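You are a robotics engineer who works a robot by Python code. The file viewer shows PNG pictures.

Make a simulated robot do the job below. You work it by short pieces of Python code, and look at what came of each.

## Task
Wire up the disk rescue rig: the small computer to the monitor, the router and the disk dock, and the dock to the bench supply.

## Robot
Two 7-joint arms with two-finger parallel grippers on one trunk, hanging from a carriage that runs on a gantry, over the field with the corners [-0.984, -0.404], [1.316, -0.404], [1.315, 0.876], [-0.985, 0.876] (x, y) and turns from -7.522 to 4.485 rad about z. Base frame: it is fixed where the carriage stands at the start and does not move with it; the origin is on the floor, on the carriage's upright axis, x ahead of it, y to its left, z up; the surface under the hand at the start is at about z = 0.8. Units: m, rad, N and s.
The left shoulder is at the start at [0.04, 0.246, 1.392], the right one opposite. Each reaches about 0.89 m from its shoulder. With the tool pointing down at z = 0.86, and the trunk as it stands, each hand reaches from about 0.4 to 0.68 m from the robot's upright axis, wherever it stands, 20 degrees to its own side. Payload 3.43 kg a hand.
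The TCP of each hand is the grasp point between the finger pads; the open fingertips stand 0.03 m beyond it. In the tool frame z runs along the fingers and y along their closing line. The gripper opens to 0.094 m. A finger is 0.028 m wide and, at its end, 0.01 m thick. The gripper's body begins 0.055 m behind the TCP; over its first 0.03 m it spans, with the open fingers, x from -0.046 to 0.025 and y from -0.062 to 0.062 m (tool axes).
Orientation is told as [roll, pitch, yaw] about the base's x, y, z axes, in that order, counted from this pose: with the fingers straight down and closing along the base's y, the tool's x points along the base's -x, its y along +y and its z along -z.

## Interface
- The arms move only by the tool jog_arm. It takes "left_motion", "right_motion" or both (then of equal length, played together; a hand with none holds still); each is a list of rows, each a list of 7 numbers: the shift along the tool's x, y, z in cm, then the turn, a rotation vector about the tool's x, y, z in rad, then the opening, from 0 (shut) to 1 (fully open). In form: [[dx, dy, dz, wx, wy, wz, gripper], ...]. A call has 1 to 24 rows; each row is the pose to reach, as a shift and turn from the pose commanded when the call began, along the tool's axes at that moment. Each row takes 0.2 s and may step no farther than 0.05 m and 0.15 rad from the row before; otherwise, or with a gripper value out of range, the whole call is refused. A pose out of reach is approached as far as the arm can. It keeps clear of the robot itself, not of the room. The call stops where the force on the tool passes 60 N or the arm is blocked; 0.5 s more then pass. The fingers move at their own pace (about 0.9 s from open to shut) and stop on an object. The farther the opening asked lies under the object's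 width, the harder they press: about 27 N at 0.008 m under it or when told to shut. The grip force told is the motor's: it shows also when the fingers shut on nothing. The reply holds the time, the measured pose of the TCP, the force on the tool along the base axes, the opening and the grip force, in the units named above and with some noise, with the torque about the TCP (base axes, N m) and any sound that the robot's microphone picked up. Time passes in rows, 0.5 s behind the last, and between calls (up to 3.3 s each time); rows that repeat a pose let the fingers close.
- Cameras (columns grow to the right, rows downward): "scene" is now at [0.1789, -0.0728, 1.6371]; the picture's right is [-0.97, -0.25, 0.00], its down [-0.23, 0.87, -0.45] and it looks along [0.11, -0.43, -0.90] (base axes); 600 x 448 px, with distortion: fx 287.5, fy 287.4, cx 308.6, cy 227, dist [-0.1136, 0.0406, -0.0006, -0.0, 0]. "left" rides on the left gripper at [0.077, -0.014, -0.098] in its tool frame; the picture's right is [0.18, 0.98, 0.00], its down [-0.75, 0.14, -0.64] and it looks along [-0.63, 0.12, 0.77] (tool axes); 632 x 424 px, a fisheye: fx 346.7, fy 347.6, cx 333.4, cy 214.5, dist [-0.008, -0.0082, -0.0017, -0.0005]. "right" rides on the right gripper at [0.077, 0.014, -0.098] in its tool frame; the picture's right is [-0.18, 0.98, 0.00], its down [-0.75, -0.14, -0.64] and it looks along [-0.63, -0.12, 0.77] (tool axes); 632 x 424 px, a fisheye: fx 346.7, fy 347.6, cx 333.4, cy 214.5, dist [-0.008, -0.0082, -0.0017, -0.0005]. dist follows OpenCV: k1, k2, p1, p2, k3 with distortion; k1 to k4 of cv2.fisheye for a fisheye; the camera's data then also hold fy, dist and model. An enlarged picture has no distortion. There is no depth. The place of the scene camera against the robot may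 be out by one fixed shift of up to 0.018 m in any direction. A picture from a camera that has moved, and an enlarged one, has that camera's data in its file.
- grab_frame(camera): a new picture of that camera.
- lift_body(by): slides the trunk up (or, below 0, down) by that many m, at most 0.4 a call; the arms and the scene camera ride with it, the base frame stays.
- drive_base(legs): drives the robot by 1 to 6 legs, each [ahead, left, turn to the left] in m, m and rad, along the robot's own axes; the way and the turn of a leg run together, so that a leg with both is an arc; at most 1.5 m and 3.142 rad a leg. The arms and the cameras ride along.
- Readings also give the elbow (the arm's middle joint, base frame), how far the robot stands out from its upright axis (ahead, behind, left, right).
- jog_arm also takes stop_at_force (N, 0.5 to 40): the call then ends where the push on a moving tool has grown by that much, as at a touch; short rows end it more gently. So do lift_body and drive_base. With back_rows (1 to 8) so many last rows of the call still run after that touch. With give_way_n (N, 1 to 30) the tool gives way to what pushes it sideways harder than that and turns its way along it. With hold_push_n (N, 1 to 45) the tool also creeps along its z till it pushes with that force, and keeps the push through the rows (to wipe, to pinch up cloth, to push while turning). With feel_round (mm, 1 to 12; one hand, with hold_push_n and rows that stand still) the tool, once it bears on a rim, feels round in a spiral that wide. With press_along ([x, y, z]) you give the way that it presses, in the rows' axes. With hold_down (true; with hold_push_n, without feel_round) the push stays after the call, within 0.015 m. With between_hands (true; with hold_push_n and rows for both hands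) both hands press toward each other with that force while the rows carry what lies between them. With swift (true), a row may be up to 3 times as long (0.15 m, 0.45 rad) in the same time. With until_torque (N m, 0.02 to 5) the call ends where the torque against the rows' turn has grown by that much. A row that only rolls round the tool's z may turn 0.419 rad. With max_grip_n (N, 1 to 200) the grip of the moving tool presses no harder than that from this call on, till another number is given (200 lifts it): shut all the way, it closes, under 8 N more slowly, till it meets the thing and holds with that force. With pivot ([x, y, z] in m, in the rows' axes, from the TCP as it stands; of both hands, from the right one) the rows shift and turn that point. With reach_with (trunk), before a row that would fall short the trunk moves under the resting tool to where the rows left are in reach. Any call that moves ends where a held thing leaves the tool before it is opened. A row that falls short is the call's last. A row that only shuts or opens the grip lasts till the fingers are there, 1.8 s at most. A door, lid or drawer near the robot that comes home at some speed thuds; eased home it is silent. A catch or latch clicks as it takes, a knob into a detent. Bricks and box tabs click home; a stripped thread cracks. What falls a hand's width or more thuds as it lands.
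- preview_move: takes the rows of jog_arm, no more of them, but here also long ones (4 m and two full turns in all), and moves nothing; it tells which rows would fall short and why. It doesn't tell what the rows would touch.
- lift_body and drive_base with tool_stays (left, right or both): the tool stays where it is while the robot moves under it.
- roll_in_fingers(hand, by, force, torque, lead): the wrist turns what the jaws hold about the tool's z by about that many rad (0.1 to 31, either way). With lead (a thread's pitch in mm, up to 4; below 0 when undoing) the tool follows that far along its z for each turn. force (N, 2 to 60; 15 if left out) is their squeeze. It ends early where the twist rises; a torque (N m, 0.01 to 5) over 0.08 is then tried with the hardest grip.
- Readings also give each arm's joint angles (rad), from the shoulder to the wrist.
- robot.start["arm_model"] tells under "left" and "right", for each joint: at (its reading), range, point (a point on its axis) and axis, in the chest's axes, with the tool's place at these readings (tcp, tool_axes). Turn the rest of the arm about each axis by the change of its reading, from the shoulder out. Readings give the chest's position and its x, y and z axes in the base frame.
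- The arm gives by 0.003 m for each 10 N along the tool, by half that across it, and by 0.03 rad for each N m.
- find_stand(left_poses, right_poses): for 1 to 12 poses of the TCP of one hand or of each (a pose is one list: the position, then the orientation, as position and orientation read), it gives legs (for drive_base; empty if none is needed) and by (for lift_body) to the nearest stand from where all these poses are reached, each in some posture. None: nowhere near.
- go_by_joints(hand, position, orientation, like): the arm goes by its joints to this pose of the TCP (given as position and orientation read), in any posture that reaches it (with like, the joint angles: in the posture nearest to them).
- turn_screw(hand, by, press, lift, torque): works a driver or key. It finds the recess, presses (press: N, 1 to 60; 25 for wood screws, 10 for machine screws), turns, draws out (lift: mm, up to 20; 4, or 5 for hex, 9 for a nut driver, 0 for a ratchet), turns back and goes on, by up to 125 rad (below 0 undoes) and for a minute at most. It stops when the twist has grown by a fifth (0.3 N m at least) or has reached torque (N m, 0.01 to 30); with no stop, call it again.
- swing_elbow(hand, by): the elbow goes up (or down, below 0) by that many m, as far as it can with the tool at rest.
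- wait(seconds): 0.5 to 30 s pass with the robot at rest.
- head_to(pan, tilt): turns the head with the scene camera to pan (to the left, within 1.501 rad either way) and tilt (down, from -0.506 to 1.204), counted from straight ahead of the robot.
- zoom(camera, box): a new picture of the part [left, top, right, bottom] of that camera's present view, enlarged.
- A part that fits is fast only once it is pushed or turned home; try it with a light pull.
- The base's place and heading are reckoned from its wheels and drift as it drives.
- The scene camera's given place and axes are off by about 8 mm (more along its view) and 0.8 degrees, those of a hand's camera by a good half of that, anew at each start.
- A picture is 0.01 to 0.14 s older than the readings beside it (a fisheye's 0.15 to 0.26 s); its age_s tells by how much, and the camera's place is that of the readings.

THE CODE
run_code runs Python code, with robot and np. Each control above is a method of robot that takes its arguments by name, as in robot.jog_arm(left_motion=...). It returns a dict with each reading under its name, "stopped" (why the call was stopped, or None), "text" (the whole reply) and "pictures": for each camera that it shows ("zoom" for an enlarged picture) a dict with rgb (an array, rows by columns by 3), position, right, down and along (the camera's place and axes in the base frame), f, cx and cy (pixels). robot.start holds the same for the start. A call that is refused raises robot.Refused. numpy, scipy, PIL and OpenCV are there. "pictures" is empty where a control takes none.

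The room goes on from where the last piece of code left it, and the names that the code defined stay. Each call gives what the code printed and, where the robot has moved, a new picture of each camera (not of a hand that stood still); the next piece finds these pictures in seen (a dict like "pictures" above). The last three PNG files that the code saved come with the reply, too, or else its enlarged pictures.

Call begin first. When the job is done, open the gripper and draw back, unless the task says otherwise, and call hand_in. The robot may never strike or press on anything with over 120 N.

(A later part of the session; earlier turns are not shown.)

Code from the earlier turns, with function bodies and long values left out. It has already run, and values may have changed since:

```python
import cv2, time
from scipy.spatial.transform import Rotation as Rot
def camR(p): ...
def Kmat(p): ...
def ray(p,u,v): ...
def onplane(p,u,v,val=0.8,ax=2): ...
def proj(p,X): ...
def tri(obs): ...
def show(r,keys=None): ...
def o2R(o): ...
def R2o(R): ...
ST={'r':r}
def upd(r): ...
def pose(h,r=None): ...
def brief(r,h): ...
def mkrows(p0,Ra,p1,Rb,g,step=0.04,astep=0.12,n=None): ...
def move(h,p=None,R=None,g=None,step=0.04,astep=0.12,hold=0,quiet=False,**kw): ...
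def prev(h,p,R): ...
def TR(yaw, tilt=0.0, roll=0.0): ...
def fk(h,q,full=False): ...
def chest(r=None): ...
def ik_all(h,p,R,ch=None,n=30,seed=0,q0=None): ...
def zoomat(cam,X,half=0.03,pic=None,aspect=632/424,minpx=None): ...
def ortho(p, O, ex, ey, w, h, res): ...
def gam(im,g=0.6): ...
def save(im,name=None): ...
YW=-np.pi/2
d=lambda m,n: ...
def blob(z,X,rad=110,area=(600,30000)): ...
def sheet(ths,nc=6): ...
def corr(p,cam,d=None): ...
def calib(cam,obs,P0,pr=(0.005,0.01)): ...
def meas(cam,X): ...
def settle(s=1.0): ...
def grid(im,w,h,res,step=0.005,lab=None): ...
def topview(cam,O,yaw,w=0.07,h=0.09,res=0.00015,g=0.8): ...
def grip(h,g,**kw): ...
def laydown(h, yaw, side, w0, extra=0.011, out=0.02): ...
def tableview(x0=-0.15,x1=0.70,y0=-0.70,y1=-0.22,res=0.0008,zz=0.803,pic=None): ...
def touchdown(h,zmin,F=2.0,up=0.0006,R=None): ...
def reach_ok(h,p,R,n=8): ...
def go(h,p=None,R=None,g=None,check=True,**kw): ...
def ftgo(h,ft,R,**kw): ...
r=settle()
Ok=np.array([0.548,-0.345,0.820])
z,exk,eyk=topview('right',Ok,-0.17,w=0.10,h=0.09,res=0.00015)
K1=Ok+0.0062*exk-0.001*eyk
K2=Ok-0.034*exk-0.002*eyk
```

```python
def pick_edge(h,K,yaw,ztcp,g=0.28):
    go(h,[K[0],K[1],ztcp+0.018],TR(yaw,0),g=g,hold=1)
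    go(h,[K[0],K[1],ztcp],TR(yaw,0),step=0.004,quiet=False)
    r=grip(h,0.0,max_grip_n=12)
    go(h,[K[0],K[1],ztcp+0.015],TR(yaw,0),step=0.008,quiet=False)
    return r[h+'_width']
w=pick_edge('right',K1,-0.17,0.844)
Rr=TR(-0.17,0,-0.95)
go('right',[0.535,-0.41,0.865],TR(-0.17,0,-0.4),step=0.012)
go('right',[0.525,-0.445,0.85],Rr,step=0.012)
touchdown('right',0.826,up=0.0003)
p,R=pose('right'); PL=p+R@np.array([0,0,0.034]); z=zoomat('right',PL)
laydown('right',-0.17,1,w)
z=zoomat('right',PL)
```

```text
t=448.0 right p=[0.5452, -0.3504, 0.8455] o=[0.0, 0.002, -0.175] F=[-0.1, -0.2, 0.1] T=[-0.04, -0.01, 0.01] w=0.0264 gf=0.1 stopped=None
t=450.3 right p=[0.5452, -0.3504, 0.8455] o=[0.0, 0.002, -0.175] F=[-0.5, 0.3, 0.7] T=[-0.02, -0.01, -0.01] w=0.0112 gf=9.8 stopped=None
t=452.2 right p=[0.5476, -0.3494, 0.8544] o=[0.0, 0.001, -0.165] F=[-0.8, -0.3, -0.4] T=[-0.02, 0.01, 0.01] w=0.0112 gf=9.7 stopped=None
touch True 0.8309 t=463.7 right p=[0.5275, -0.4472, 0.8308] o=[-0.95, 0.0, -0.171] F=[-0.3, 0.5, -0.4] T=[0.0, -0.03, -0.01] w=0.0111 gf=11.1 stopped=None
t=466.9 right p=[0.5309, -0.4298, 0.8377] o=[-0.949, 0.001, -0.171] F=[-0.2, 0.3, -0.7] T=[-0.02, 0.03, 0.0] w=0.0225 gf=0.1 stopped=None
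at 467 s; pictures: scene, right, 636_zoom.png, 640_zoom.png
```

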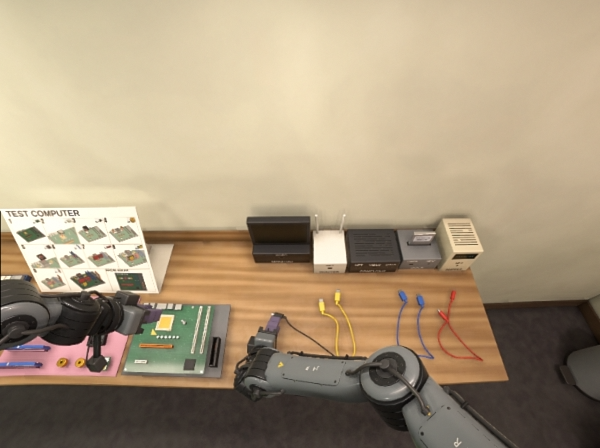

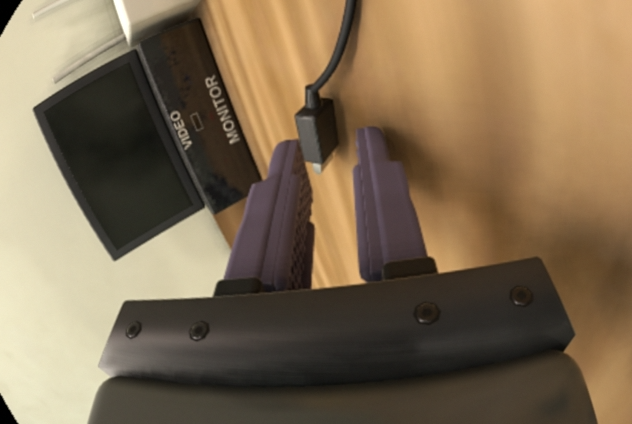

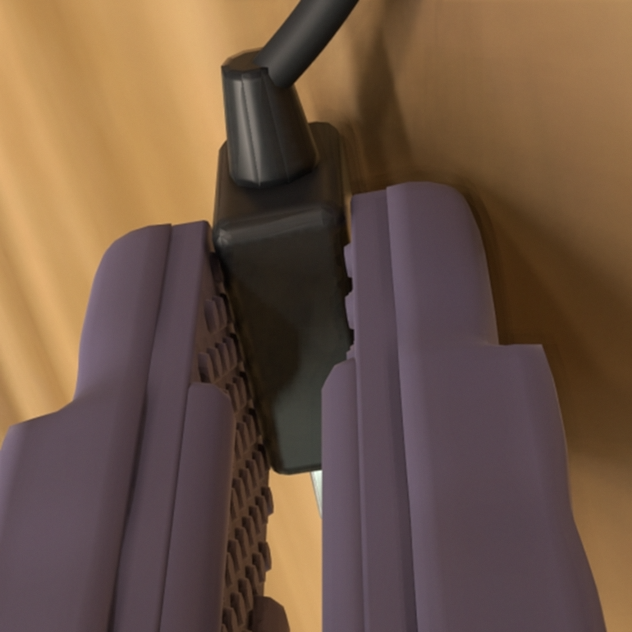

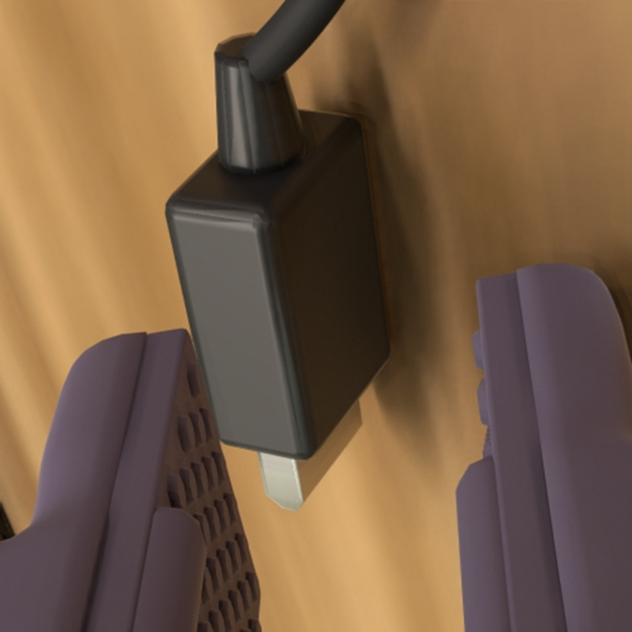

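```python
p,R=pose('right')
go('right',p+np.array([0,0.025,0.02]),Rr,step=0.01)
z=zoomat('right',PL)
go('right',[0.52,-0.46,0.885],TR(-0.17,0,0),g=0.45)
z,exk,eyk=topview('right',np.array([PL[0],PL[1],0.815]),-0.17,w=0.08,h=0.09,res=0.00015)
```

```text
at 472 s; pictures: scene, right, v22.png
```

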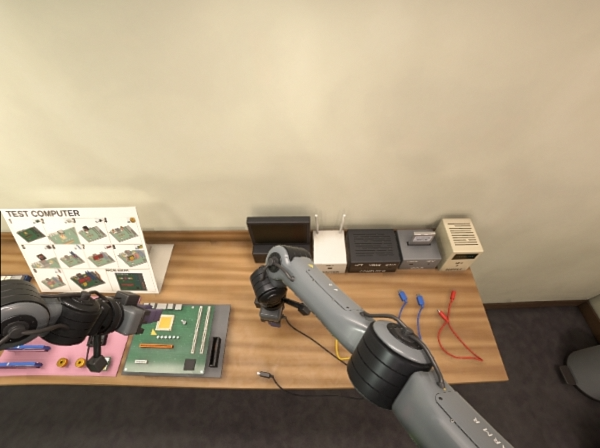

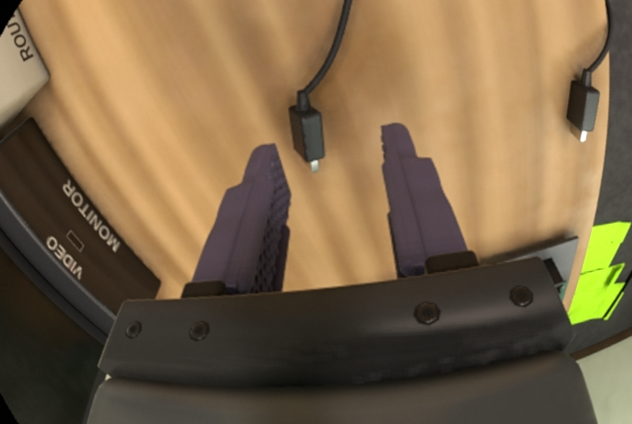

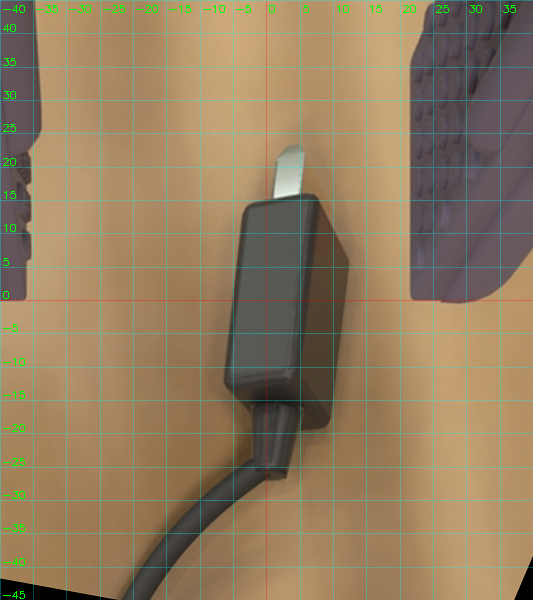

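```python
Oc=np.array([PL[0],PL[1],0.815])
def relevel(z,P,zz):
    o=z['position']; return o+(P-o)*(zz-o[2])/(P[2]-o[2])
A=relevel(z,Oc+0.0023*exk+0.015*eyk,0.820); B=relevel(z,Oc-0.0012*exk-0.0115*eyk,0.820)
K=(A+B)/2; yw=np.arctan2(*(A-B)[1::-1]); print(K,yw,np.linalg.norm(A-B))
Rg=TR(yw,0,-0.47)
T=K-Rg[:,2]*0.025
prev('right',T,Rg)
for zz in (0.92,0.95): prev('right',[0.52,-0.46,zz],TR(yw,0,-2.0))
```

```text
[ 0.5221 -0.4741  0.82  ] -0.30131543898308655 0.02592550000182613
every row is in reach
right hand would fall short: row 6, 7, 8 (row 6: the arm would meet the robot's body; short by 0.001 m and 0.052 rad; no clear posture reaches the last pose from here; with reach_with the robot looks for a place from which the rows are in reach)
right hand would fall short: row 7, 8 (row 7: the arm would meet the robot's body; short by 0.006 m and 0.192 rad; no clear posture reaches the last pose from here; it does with the tool turned by [0.401, 0.035, 0.332] rad about the base axes; with reach_with the robot looks for a place from which the rows are in reach)
at 472 s; pictures: scene
```

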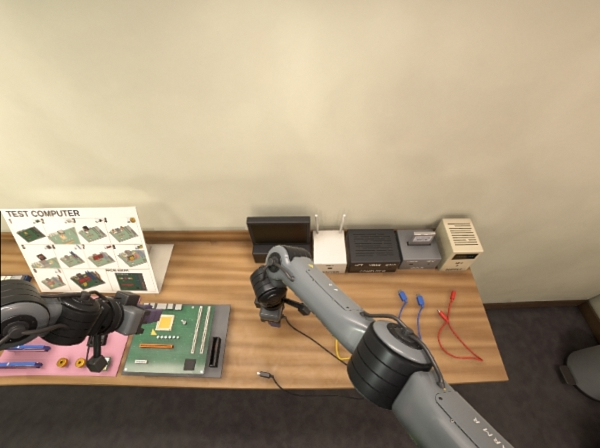

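```python
def P6(p,R): return [float(x) for x in list(p)+list(R2o(R))]
poses=[(T,Rg),([0.52,-0.46,0.93],TR(yw,0,-1.85)),([0.52,-0.45,0.83],TR(yw,0,-0.95)),([K2[0],K2[1],0.844],TR(-0.17,0))]
print(robot.find_stand(right_poses=[P6(*q) for q in poses])['text'])
C0=Rot.from_euler('z',YW).as_matrix()
for c in [(0.68,0.08,1.40),(0.75,0.08,1.35),(0.75,0.12,1.30)]:
    print(c)
    for p,R in poses:
        so=ik_all('right',p,R,ch=(np.array(c),C0),n=8)
        print('   ',[(round(o[0],2),o[1].round(2).tolist(),o[2].round(2).tolist()) for o in so[:2]])
```

```text
legs: [[0.0, 0.15, 0.0]]
by: -0.1
(0.68, 0.08, 1.4)
    [(0.83, [0.6, 0.43, -1.1, 1.31, -0.55, -1.05, 0.27], [0.32, -0.15, 1.14]), (0.8, [0.5, 0.4, -0.97, 1.33, -0.44, -1.1, 0.06], [0.32, -0.13, 1.13])]
    [(0.24, [0.09, -0.16, -0.4, 0.92, 0.91, 0.71, -1.24], [0.5, -0.02, 1.07])]
    [(0.69, [0.45, 0.38, -1.42, 1.25, 0.78, -0.92, -0.53], [0.34, -0.11, 1.11]), (0.65, [0.33, 0.32, -1.2, 1.24, 0.81, -0.8, -0.75], [0.36, -0.08, 1.09])]
    [(0.42, [-0.06, 0.02, -0.36, 1.65, 0.15, -1.59, -1.19], [0.44, 0.03, 1.06]), (0.39, [1.07, 0.47, -1.81, 1.54, -1.07, -0.43, 1.19], [0.31, -0.23, 1.24])]
(0.75, 0.08, 1.35)
    [(0.76, [0.45, 0.55, -0.77, 1.51, -0.71, -1.11, 0.17], [0.35, -0.11, 1.09])]
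    [(0.47, [-0.01, 0.07, -0.47, 1.29, 0.87, 0.46, -1.28], [0.49, 0.02, 1.01])]
    [(0.75, [0.43, 0.62, -1.33, 1.53, 0.71, -0.96, -0.56], [0.33, -0.09, 1.09]), (0.73, [0.25, 0.52, -1.05, 1.52, 0.74, -0.85, -0.81], [0.36, -0.05, 1.06])]
    [(0.38, [1.21, 0.68, -1.87, 1.75, -1.09, -0.37, 1.19], [0.31, -0.22, 1.24]), (0.28, [-0.09, 0.09, -0.27, 1.83, 0.4, -1.73, -1.52], [0.48, 0.04, 1.01])]
(0.75, 0.12, 1.3)
    [(0.73, [0.42, 0.39, -0.47, 1.48, -0.74, -1.26, -0.09], [0.39, -0.08, 1.02])]
    [(0.51, [0.07, 0.11, -0.51, 1.37, 0.86, 0.31, -1.33], [0.48, 0.03, 0.96])]
    [(0.9, [0.5, 0.64, -1.24, 1.59, 0.57, -1.04, -0.54], [0.33, -0.07, 1.05]), (0.83, [0.35, 0.55, -1.03, 1.58, 0.64, -0.97, -0.78], [0.35, -0.04, 1.02])]
    [(0.36, [1.4, 0.65, -1.96, 1.75, -1.11, -0.21, 1.25], [0.32, -0.2, 1.24]), (0.14, [0.05, 0.09, -0.26, 1.83, 0.35, -1.87, -1.48], [0.48, 0.03, 0.96])]
at 472 s; pictures: scene
```

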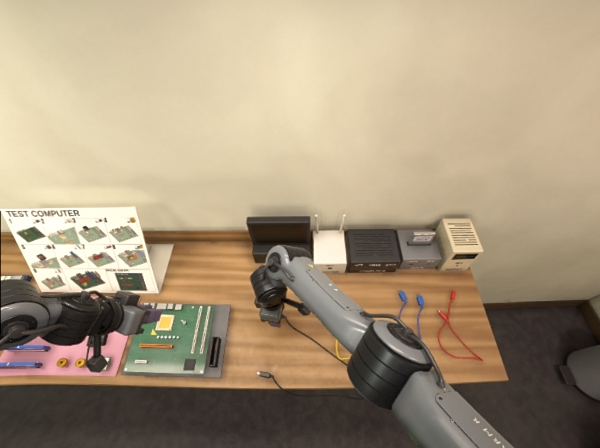

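```python
go('left',[0.78,-0.38,1.10],TR(-1.9,0.5))
r=upd(robot.drive_base(legs=[[-0.04,0.28,0]],tool_stays='right')); print(r['stopped'])
r=upd(robot.lift_body(by=-0.05,tool_stays='right')); r=settle(); print(r['robot x, y, heading'],r['chest position'],r['right_joint angles']); brief(r,'right'); brief(r,'left')
z,exk,eyk=topview('right',K,yw,w=0.08,h=0.09,res=0.00015)
prev('right',[0.52,-0.46,0.93],TR(yw,0,-1.85))
```

```text
None
[0.7102, 0.0792, -1.573] [0.7106, 0.0778, 1.3492] [0.986, 0.424, -1.134, 1.105, -1.461, -0.543, 0.695]
t=483.4 right p=[0.5168, -0.4628, 0.8844] o=[-0.001, 0.002, -0.167] F=[0.1, -0.4, -0.4] T=[0.03, 0.02, 0.01] w=0.0424 gf=0.0 stopped=None
t=483.4 left p=[1.0606, -0.342, 1.0528] o=[-0.003, -0.5, -1.895] F=[0.2, 0.4, 0.2] T=[0.02, 0.0, 0.02] w=0.0184 gf=0.1 stopped=None
every row is in reach
at 483 s; pictures: scene, left, v23.png
```

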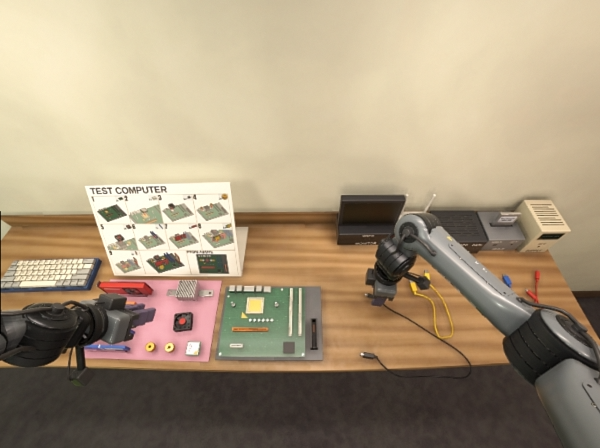

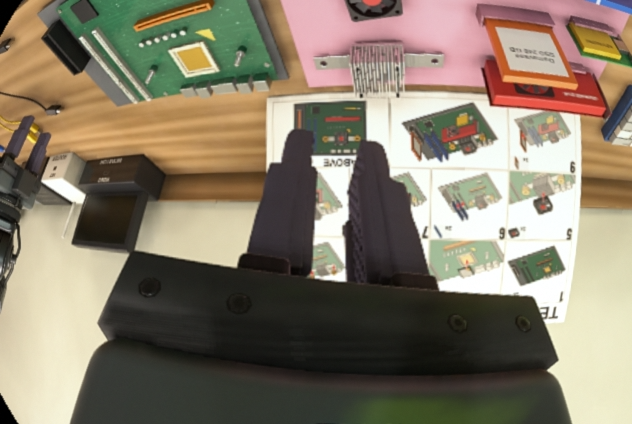

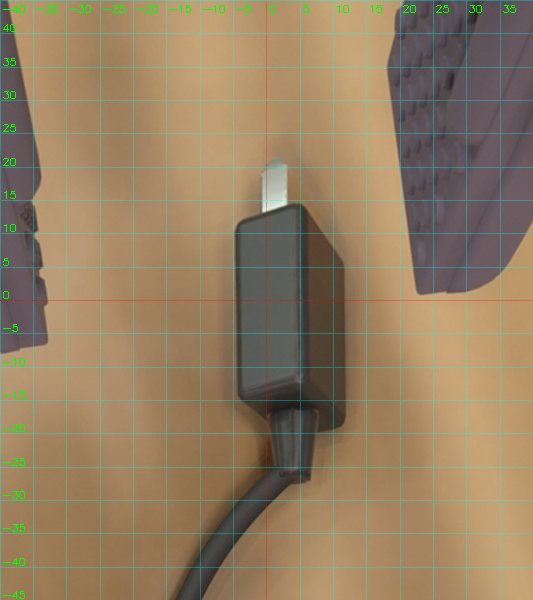

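```python
K=K+0.0005*exk; T=K-Rg[:,2]*0.0245
go('right',T-Rg[:,2]*0.02,Rg,g=0.27,hold=1)
go('right',T,Rg,step=0.004,quiet=False)
w=grip('right',0.0,max_grip_n=15)['right_width']
def overroll(h,xy,yaw,sg=-1,top=1.85,zt=0.96):
    go(h,[xy[0],xy[1],0.885],TR(yaw,0,sg*0.7),step=0.012)
    go(h,[xy[0],xy[1],zt-0.02],TR(yaw,0,sg*1.3),step=0.012)
    go(h,[xy[0],xy[1],zt],TR(yaw,0,sg*top),step=0.012,quiet=False)
    print(ST['r'][h+'_elbow'])
overroll('right',(0.52,-0.46),yw)
```

```text
t=488.2 right p=[0.5257, -0.4625, 0.8426] o=[-0.469, -0.002, -0.303] F=[0.3, -0.5, 0.2] T=[0.0, 0.01, -0.05] w=0.0255 gf=0.1 stopped=None
t=490.5 right p=[0.5253, -0.4624, 0.8425] o=[-0.468, -0.002, -0.294] F=[1.0, -0.3, -0.6] T=[0.02, -0.08, -0.03] w=0.0111 gf=12.7 stopped=None
t=497.9 right p=[0.5198, -0.4617, 0.9562] o=[-1.825, -0.004, -0.291] F=[-0.2, 0.5, -0.3] T=[0.03, -0.03, -0.02] w=0.0111 gf=15.4 stopped=None
[0.4256, -0.2758, 1.2339]
at 498 s; pictures: scene, right
```

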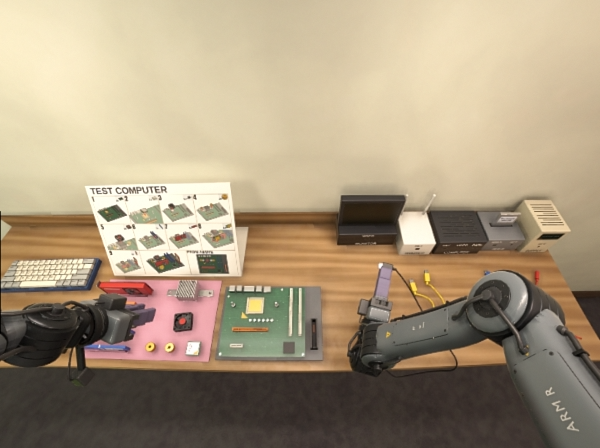

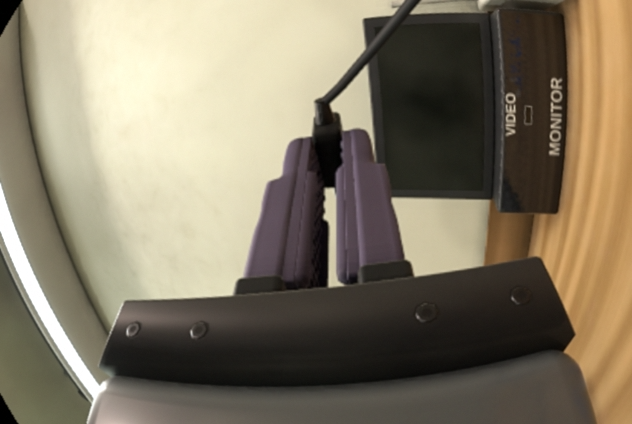

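```python
def unroll_lay(h,xy,yaw,w,sg=-1):
    go(h,[xy[0],xy[1],0.92],TR(yaw,0,sg*1.3),step=0.012)
    go(h,[xy[0],xy[1],0.85],TR(yaw,0,sg*0.97),step=0.012)
    touchdown(h,0.826,up=0.0003)
    p,R=pose(h); PL=p+R@np.array([0,0,0.034])
    laydown(h,yaw,-sg,w,out=0.025)
    zoomat(h,PL)
    p,R=pose(h); left=np.array([-np.sin(yaw),np.cos(yaw),0])*-sg
    go(h,p+left*0.012+np.array([0,0,0.03]),R,step=0.01)
    return PL
PL=unroll_lay('right',(0.52,-0.455),yw,w)
zoomat('right',PL);
```

```text
touch True 0.8296 t=509.4 right p=[0.5198, -0.4554, 0.8305] o=[-0.979, 0.0, -0.305] F=[1.0, -0.2, 0.3] T=[-0.03, 0.01, -0.01] w=0.0111 gf=15.8 stopped=None
t=512.5 right p=[0.5261, -0.4351, 0.8386] o=[-0.971, 0.004, -0.306] F=[-0.5, -0.2, 0.3] T=[-0.01, 0.03, -0.06] w=0.0222 gf=0.1 stopped=None
at 515 s; pictures: scene, right, 698_zoom.png, 703_zoom.png
```

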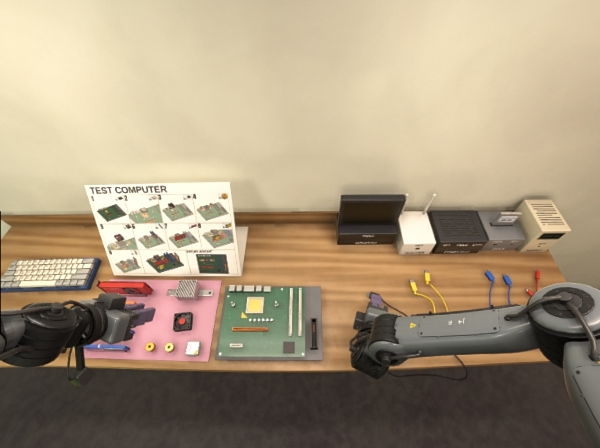

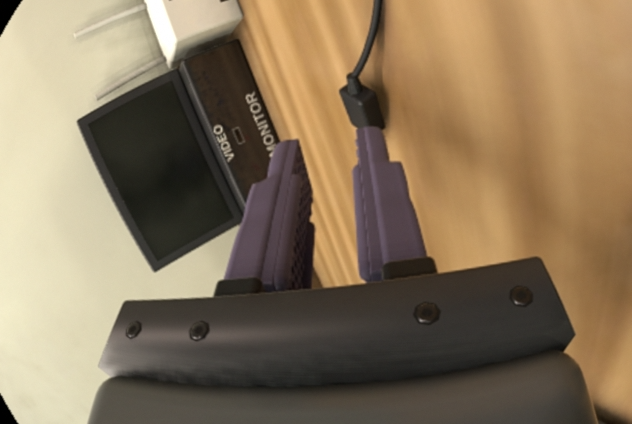

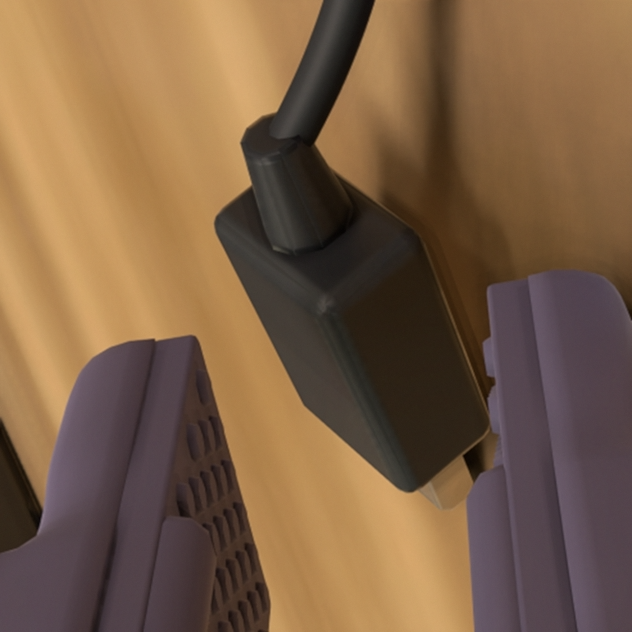

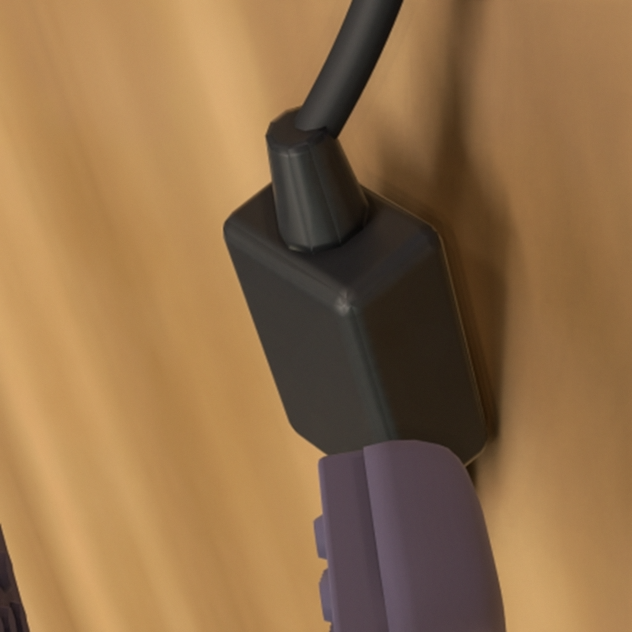

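```python
go('right',[0.52,-0.45,0.885],TR(-0.3,0,0),g=0.5)
z,exk,eyk=topview('right',np.array([0.52,-0.465,0.811]),-0.3,w=0.08,h=0.09,res=0.00015)
go('right',[K2[0],K2[1]-0.003,0.875],TR(-0.17,0,0),g=0.4,quiet=False)
z,exk,eyk=topview('right',K2,-0.17,w=0.08,h=0.09,res=0.00015)
```

```text
t=520.2 right p=[0.5536, -0.3131, 0.8778] o=[0.002, 0.002, -0.171] F=[-0.2, -0.6, -0.6] T=[-0.04, -0.02, 0.0] w=0.0378 gf=0.1 stopped=None
at 520 s; pictures: scene, right, v24.png, v25.png
```

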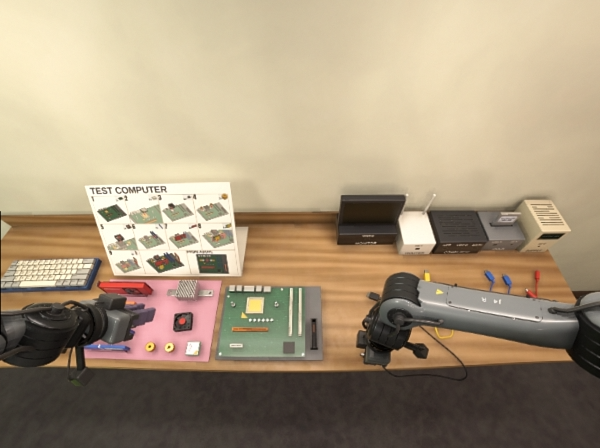

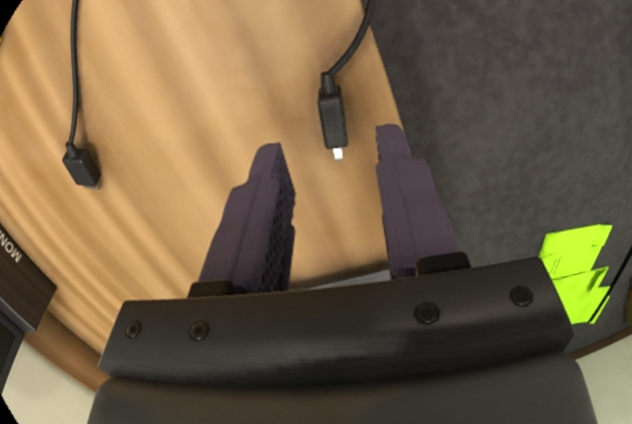

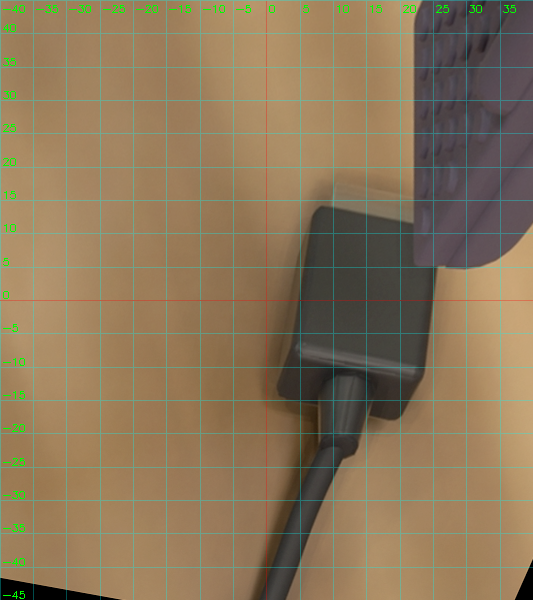

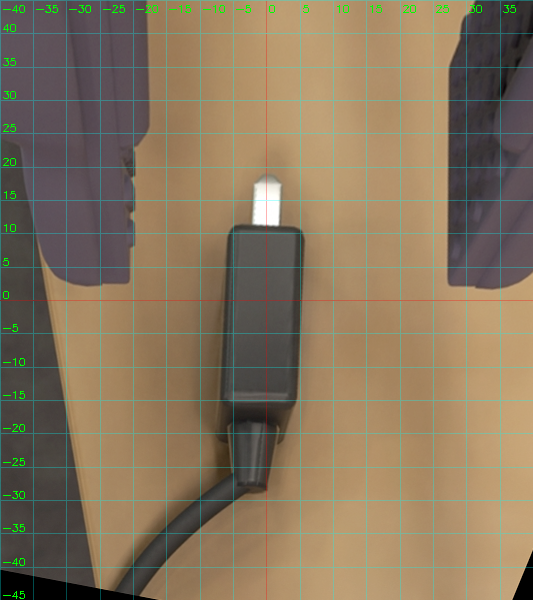

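```python
K=K2-0.0005*exk-0.002*eyk; yw=-0.20
w=pick_edge('right',K,yw,0.8435)
go('right',[0.56,-0.36,0.875],TR(yw,0,-0.3),step=0.012)
overroll('right',(0.565,-0.42),yw,zt=0.95)
PL=unroll_lay('right',(0.58,-0.40),yw,w)
go('right',[0.575,-0.42,0.885],TR(-0.3,0,0),g=0.5)
z,exk,eyk=topview('right',np.array([PL[0],PL[1],0.811]),-0.3,w=0.08,h=0.09,res=0.00015)
```

```text
t=524.4 right p=[0.5485, -0.3115, 0.8441] o=[0.007, 0.003, -0.2] F=[0.0, -0.1, 0.2] T=[0.02, -0.01, -0.01] w=0.0257 gf=0.0 stopped=None
t=526.7 right p=[0.5485, -0.3114, 0.844] o=[0.007, 0.003, -0.2] F=[-0.5, 0.7, -0.8] T=[0.01, -0.01, -0.02] w=0.0113 gf=11.2 stopped=None
t=528.6 right p=[0.5497, -0.3117, 0.8585] o=[-0.002, 0.001, -0.2] F=[-1.0, 0.3, 0.5] T=[0.01, 0.0, 0.02] w=0.0113 gf=10.2 stopped=None
Traceback (most recent call last):
  File "code58", line 5, in <module>
    overroll('right',(0.565,-0.42),yw,zt=0.95)
    ~~~~~~~~^^^^^^^^^^^^^^^^^^^^^^^^^^^^^^^^^^
  File "code55", line 9, in overroll
    go(h,[xy[0],xy[1],zt],TR(yaw,0,sg*top),step=0.012,quiet=False)
    ~~^^^^^^^^^^^^^^^^^^^^^^^^^^^^^^^^^^^^^^^^^^^^^^^^^^^^^^^^^^^^
  File "code32", line 11, in go
    if not ok: raise RuntimeError(t)
               ^^^^^^^^^^^^^^^^^^^^^
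RuntimeError: right hand would fall short: row 7, 8 (row 7: joint 3, 6 at its end (1 is at the shoulder); short by 0.003 m and 0.07 rad; another posture of the arm reaches the last pose; with reach_with the robot looks for a place from which the rows are in reach)
at 536 s; pictures: scene, right
```

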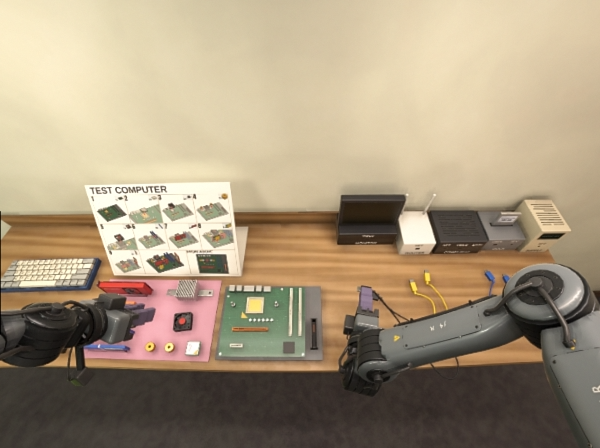

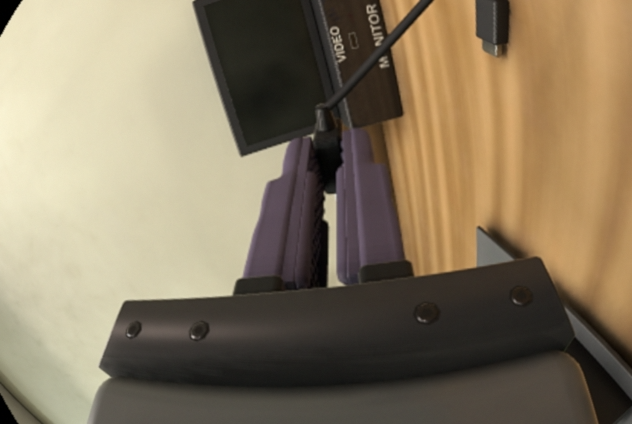

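```python
for p in ([0.54,-0.46,0.97],[0.55,-0.47,0.98],[0.53,-0.47,0.99]):
    ok,t=reach_ok('right',p,TR(yw,0,-1.83)); print(p,t)
    if ok: break
if ok:
    go('right',p,TR(yw,0,-1.83),step=0.012,quiet=False)
    go('right',[0.56,-0.43,0.94],TR(yw,0,-1.35),step=0.012)
    PL=unroll_lay('right',(0.575,-0.40),yw,w)
    go('right',[0.575,-0.42,0.885],TR(-0.3,0,0),g=0.5)
    z,exk,eyk=topview('right',np.array([PL[0],PL[1],0.811]),-0.3,w=0.08,h=0.09,res=0.00015)
```

```text
[0.54, -0.46, 0.97] every row is in reach
t=538.9 right p=[0.5406, -0.464, 0.9695] o=[-1.825, 0.002, -0.202] F=[0.4, -0.4, -0.4] T=[-0.01, 0.01, -0.02] w=0.0113 gf=11.0 stopped=None
touch True 0.8304 t=551.9 right p=[0.5742, -0.4019, 0.8304] o=[-0.968, 0.001, -0.2] F=[0.6, 0.2, 0.7] T=[-0.01, -0.02, 0.03] w=0.0113 gf=10.8 stopped=None
t=555.1 right p=[0.5777, -0.3793, 0.8377] o=[-0.968, 0.001, -0.2] F=[-0.9, -0.3, 0.1] T=[0.01, 0.01, 0.01] w=0.0223 gf=0.1 stopped=None
at 561 s; pictures: scene, right, v26.png
```

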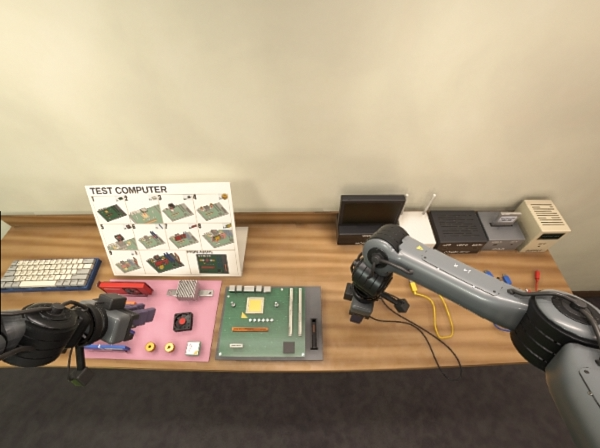

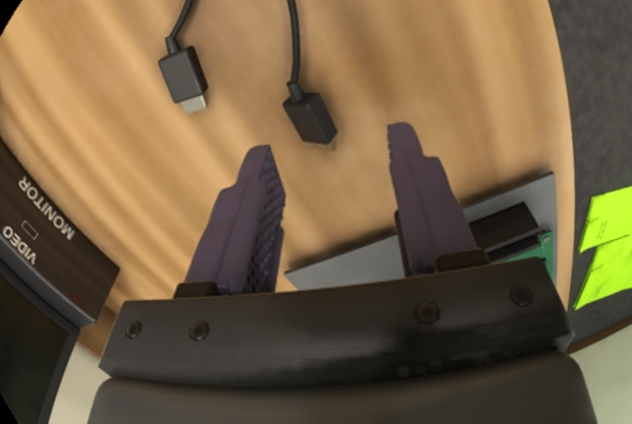

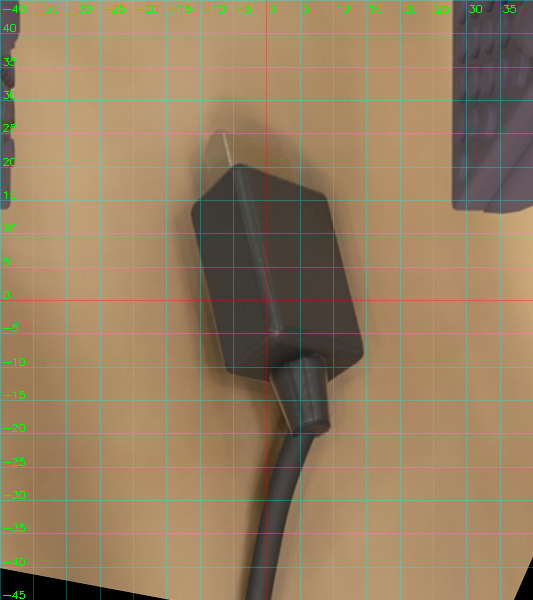

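```python
go('right',[0.50,-0.44,0.95],TR(-0.9,0.2),g=1.0)
r=upd(robot.drive_base(legs=[[0.05,-0.27,0]])); r=settle(); print(r['robot x, y, heading'],r['chest position']); brief(r,'right'); brief(r,'left')
SIZE=dict(vid=(0.0156,0.0060),net=(0.0131,0.0095),dat=(0.0135,0.0060))
def faceview(z,X,n_yaw=0.,w=0.04,h=0.03,res=0.0001):
    ex=np.array([-np.cos(n_yaw),-np.sin(n_yaw),0])
    return ortho(z,X,ex,[0,0,1],w,h,res),ex
go('right',[0.218,-0.575,0.865],TR(YW,0.4))
X=np.array([0.218,-0.63,0.841])
z=corr(zoomat('right',X),'right'); im,ex=faceview(z,X); save(grid(cv2.resize(gam(im),None,fx=2,fy=2),0.04,0.03,0.00005,step=0.002))
```

```text
[0.4302, 0.0316, -1.575] [0.4341, 0.0282, 1.349]
t=566.6 right p=[0.2235, -0.4914, 0.9486] o=[-0.004, -0.197, -0.896] F=[0.8, -0.4, 0.0] T=[0.02, 0.01, 0.0] w=0.0939 gf=0.1 stopped=None
t=566.6 left p=[0.7842, -0.3909, 1.0519] o=[-0.003, -0.5, -1.895] F=[-0.1, 0.4, -0.1] T=[0.02, -0.01, -0.01] w=0.0184 gf=0.1 stopped=None
at 569 s; pictures: scene, right, left, v27.png
```

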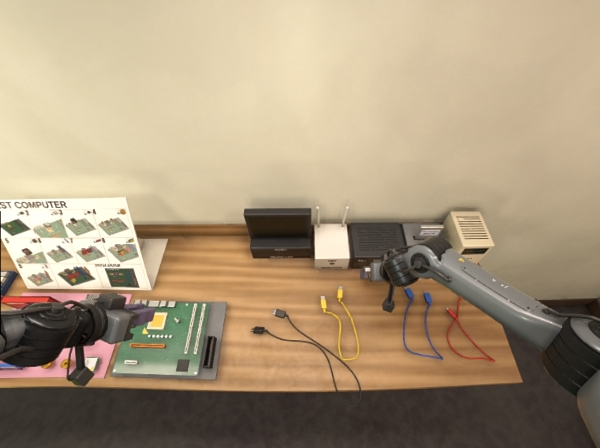

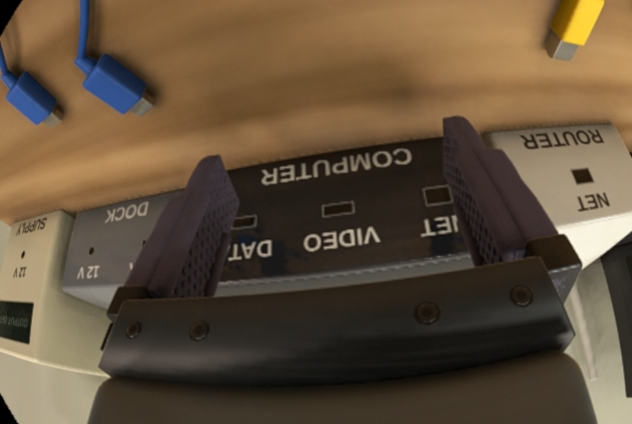

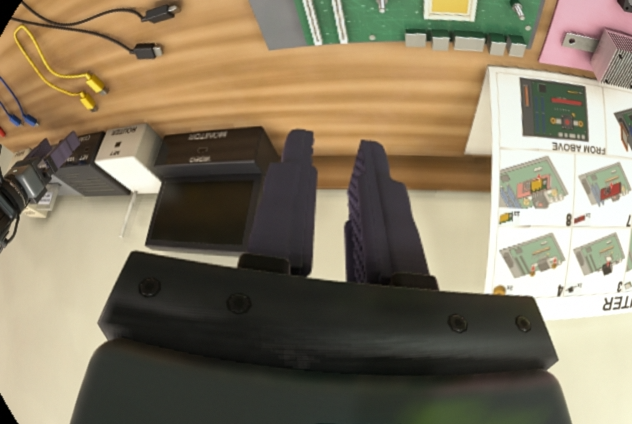

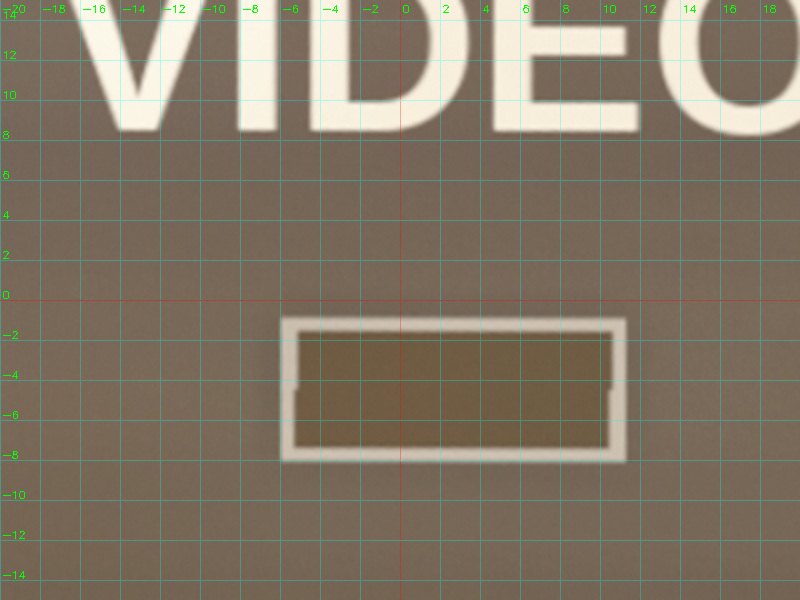

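```python
SIZE=dict(vid=(0.0149,0.0055),net=(0.0125,0.0088),dat=(0.0128,0.0055),pow=(0.0062,0.0062))
def findport(z,X,kind,n_yaw=0.,res=0.0001):
    w,h=0.045,0.035
    im,ex=faceview(z,X,n_yaw,w,h,res); g=cv2.GaussianBlur(im.max(2),(0,0),0.8)
    sw,sh=SIZE[kind]; out=[]
    for th in np.arange(int(g.min())+4,int(g.max()),3):
        n,lab,st,ce=cv2.connectedComponentsWithStats((g<th).astype(np.uint8),connectivity=4)
        for i in range(1,n):
            x,y,ww,hh,A=st[i]
            fill=A/(ww*hh)
            if 0.85<ww*res/sw<1.2 and 0.8<hh*res/sh<1.3 and fill>(0.72 if kind=='pow' else 0.88) and x>0 and y>0 and x+ww<g.shape[1] and y+hh<g.shape[0]: out.append((ce[i,0],ce[i,1],ww*res,hh*res))
    if not out: return None
    u,v,ww,hh=np.median(out,0)
    P=np.array(X)+ex*(u-g.shape[1]/2)*res+np.array([0,0,1])*(g.shape[0]/2-v)*res
    return P,proj(z,P)[0],(ww,hh)
def survey(h,ports,views):
    ob={n:[] for n in ports}
    for p,R in views:
        go(h,p,R); f=robot.grab_frame(camera=h)['pictures'][h]
        for n,(X,kind) in ports.items():
            u,v=proj(f,X)[0]
            if not(40<u<592 and 30<v<280): continue
            z=corr(zoomat(h,X,pic=f),h); o=findport(z,X,kind)
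            if o: ob[n].append((z,*o[1]))
    res={}
    for n in ports:
        if len(ob[n])>1:
            X,e=tri(ob[n]); res[n]=X; print(n,X,len(e),np.array(e).ravel())
        else: print(n,'views',len(ob[n]))
    return res
ports=dict(cvid=(np.array([0.216,-0.622,0.84]),'vid'),cnet=(np.array([0.266,-0.622,0.84]),'net'),cdat=(np.array([0.166,-0.622,0.84]),'dat'))
views=[([0.24,-0.57,0.865],TR(YW,0.45)),([0.19,-0.57,0.865],TR(YW,0.45)),([0.24,-0.565,0.90],TR(YW,0.1)),([0.19,-0.565,0.90],TR(YW,0.1)),([0.23,-0.565,0.87],TR(YW-0.55,0.3)),([0.20,-0.565,0.87],TR(YW+0.55,0.3)),([0.27,-0.565,0.87],TR(YW+0.5,0.3)),([0.17,-0.565,0.87],TR(YW-0.5,0.3))]
PORT=survey('right',ports,views)
```

```text
cvid [ 0.2163 -0.6225  0.8418] 6 [ -3.4  -8.6   6.    7.6  -0.7   2.9 -10.5  -3.4   6.7   3.4   5.3  -2.3]
cnet [ 0.2676 -0.6225  0.8416] 5 [ -5.5 -10.5   0.    1.7   3.1  -5.3 -13.6  12.3  12.6  -4.4]
cdat [ 0.1649 -0.6221  0.8412] 5 [  4.    1.7 -10.5  -8.8   4.3  -2.6 -11.9   7.5  10.6  -8. ]
at 587 s; pictures: scene, right, 828_zoom.png, 829_zoom.png, 830_zoom.png
```

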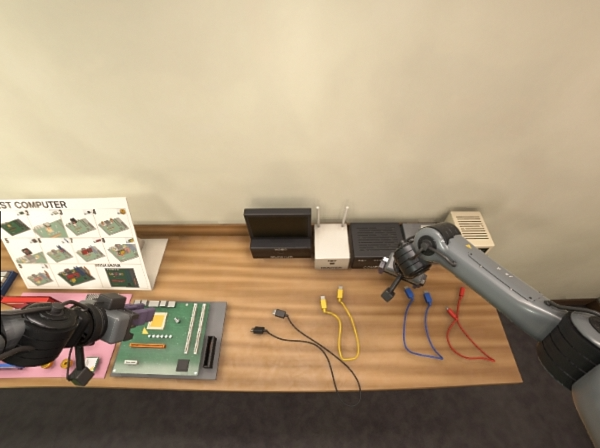

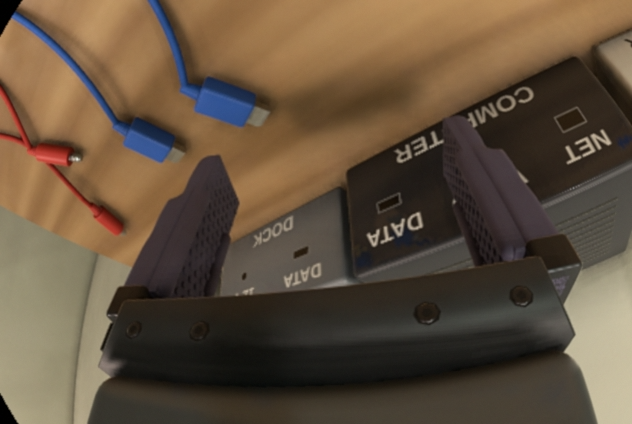

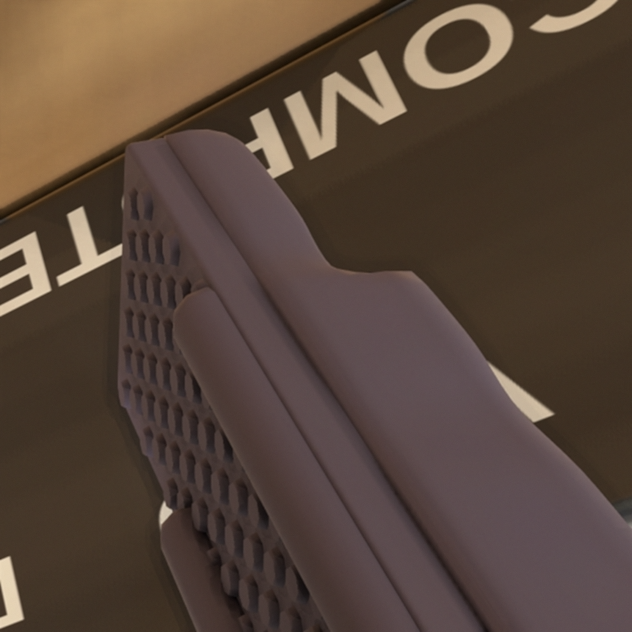

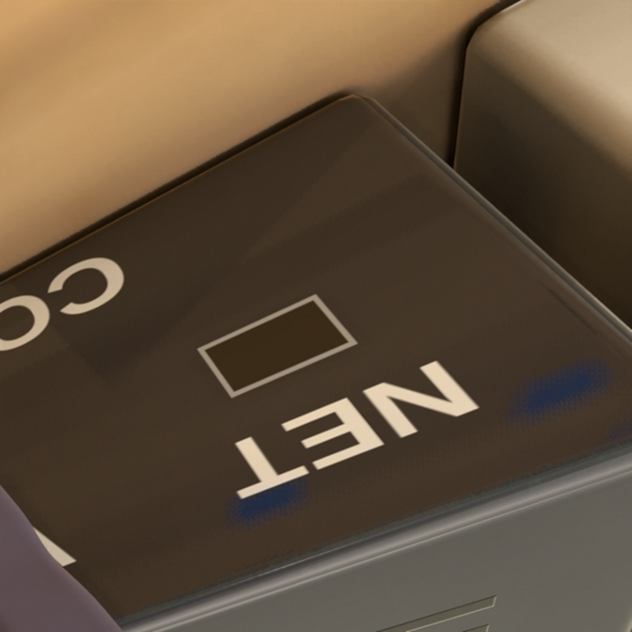

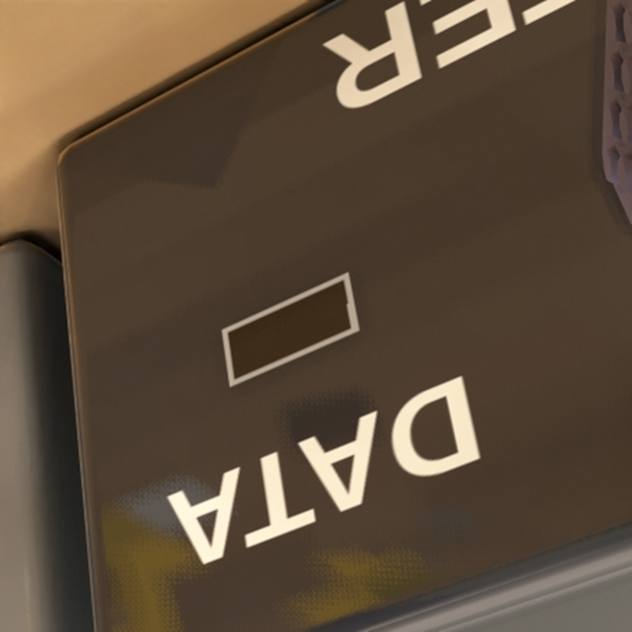

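```python
go('right',[0.30,-0.52,0.92],TR(-1.0,0.2),g=0.45)
go('right',[0.508,-0.474,0.87],TR(-0.45,0.15),quiet=False)
O=np.array([0.513,-0.478,0.811]); z,ex,ey=topview('right',O,-0.45,w=0.07,h=0.07,res=0.0001,g=0.6)
```

```text
t=593.6 right p=[0.5051, -0.476, 0.8723] o=[-0.002, -0.152, -0.455] F=[0.0, -1.0, 0.0] T=[-0.03, 0.01, 0.01] w=0.0418 gf=0.0 stopped=None
at 594 s; pictures: scene, right, v28.png
```

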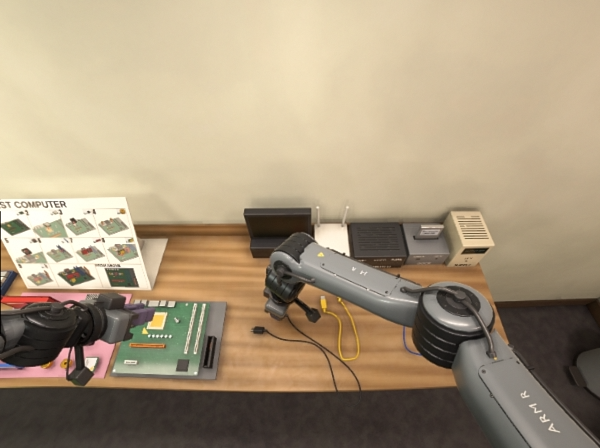

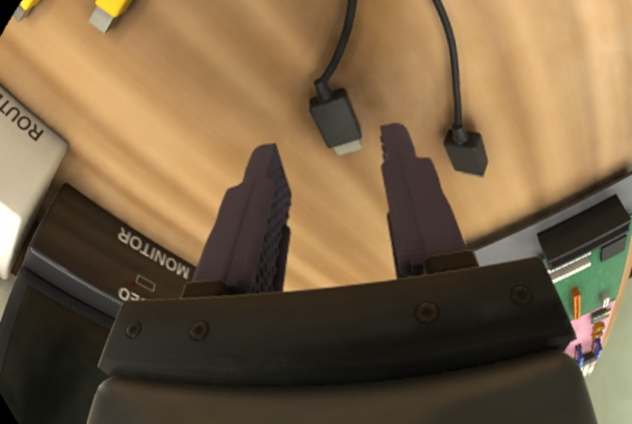

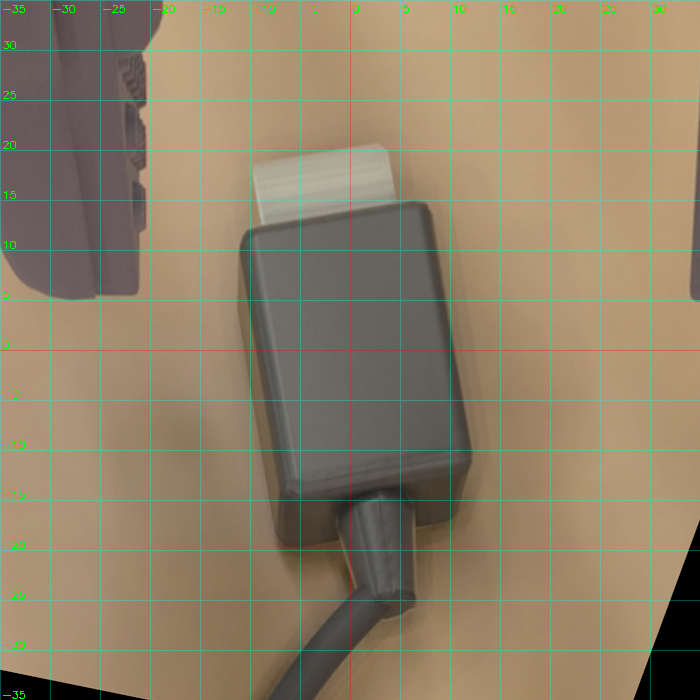

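```python
def pose_from_marks(O,ex,ey,front,rear):
    A=O+ex*front[0]/1000+ey*front[1]/1000; B=O+ex*rear[0]/1000+ey*rear[1]/1000
    return A,float(np.arctan2(*(A-B)[1::-1]))
def pick_flat(h,S,yaw,wd,tilt=0.15,back=0.0045,open_extra=0.014):
    a=np.array([np.cos(yaw),np.sin(yaw),0]); R=TR(yaw,tilt)
    ft=np.array([S[0],S[1],0])-a*(back+0.0138); ft[2]=0.8005+0.014*np.sin(tilt)
    T=ft-0.030*R[:,2]; g=(wd+open_extra)/0.094
    go(h,T+[0,0,0.028],R,g=g,hold=1)
    go(h,T+[0,0,0.013],R,step=0.004,quiet=False)
    e=T+[0,0,0.013]-pose(h)[0]; print('err',e)
    if np.linalg.norm(e[:2])>0.0015: go(h,T+[0,0,0.013],R,step=0.004,quiet=False)
    touchdown(h,T[2]-0.004,up=0.0003)
    print('T',T)
    r=grip(h,0.0,max_grip_n=200); return r
S,yw=pose_from_marks(O,ex,ey,(-1.6,13.5),(2.7,-12.3)); print(S,yw)
r=pick_flat('right',S,yw,0.019)
p,R=pose('right'); Sax=np.array([S[0],S[1],0.8055]); print('shoulder in tool',R.T@(Sax-p))
z=zoomat('right',Sax,half=0.035)
```

```text
[ 0.5259 -0.4824  0.811 ] -0.28485132258537293
t=597.6 right p=[0.5068, -0.4756, 0.8443] o=[-0.001, -0.154, -0.282] F=[0.6, 1.4, -0.3] T=[-0.03, -0.02, 0.0] w=0.0331 gf=0.1 stopped=None
err [-0.0028 -0.0004  0.001 ]
t=599.1 right p=[0.5035, -0.4773, 0.845] o=[0.005, -0.144, -0.287] F=[0.4, -0.6, 0.2] T=[0.03, 0.0, 0.02] w=0.0331 gf=0.1 stopped=None
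touch True 0.8331 t=603.8 right p=[0.5045, -0.4748, 0.8322] o=[0.005, -0.144, -0.287] F=[0.5, -0.8, 0.0] T=[0.0, 0.0, 0.0] w=0.0331 gf=0.0 stopped=None
T [ 0.504  -0.476   0.8323]
t=605.5 right p=[0.5045, -0.4748, 0.8323] o=[0.005, -0.144, -0.287] F=[-0.3, 0.2, 0.7] T=[0.04, 0.0, 0.02] w=0.0188 gf=26.6 stopped=None
shoulder in tool [-0.0186 -0.0014  0.0298]
at 606 s; pictures: scene, right, 854_zoom.png
```

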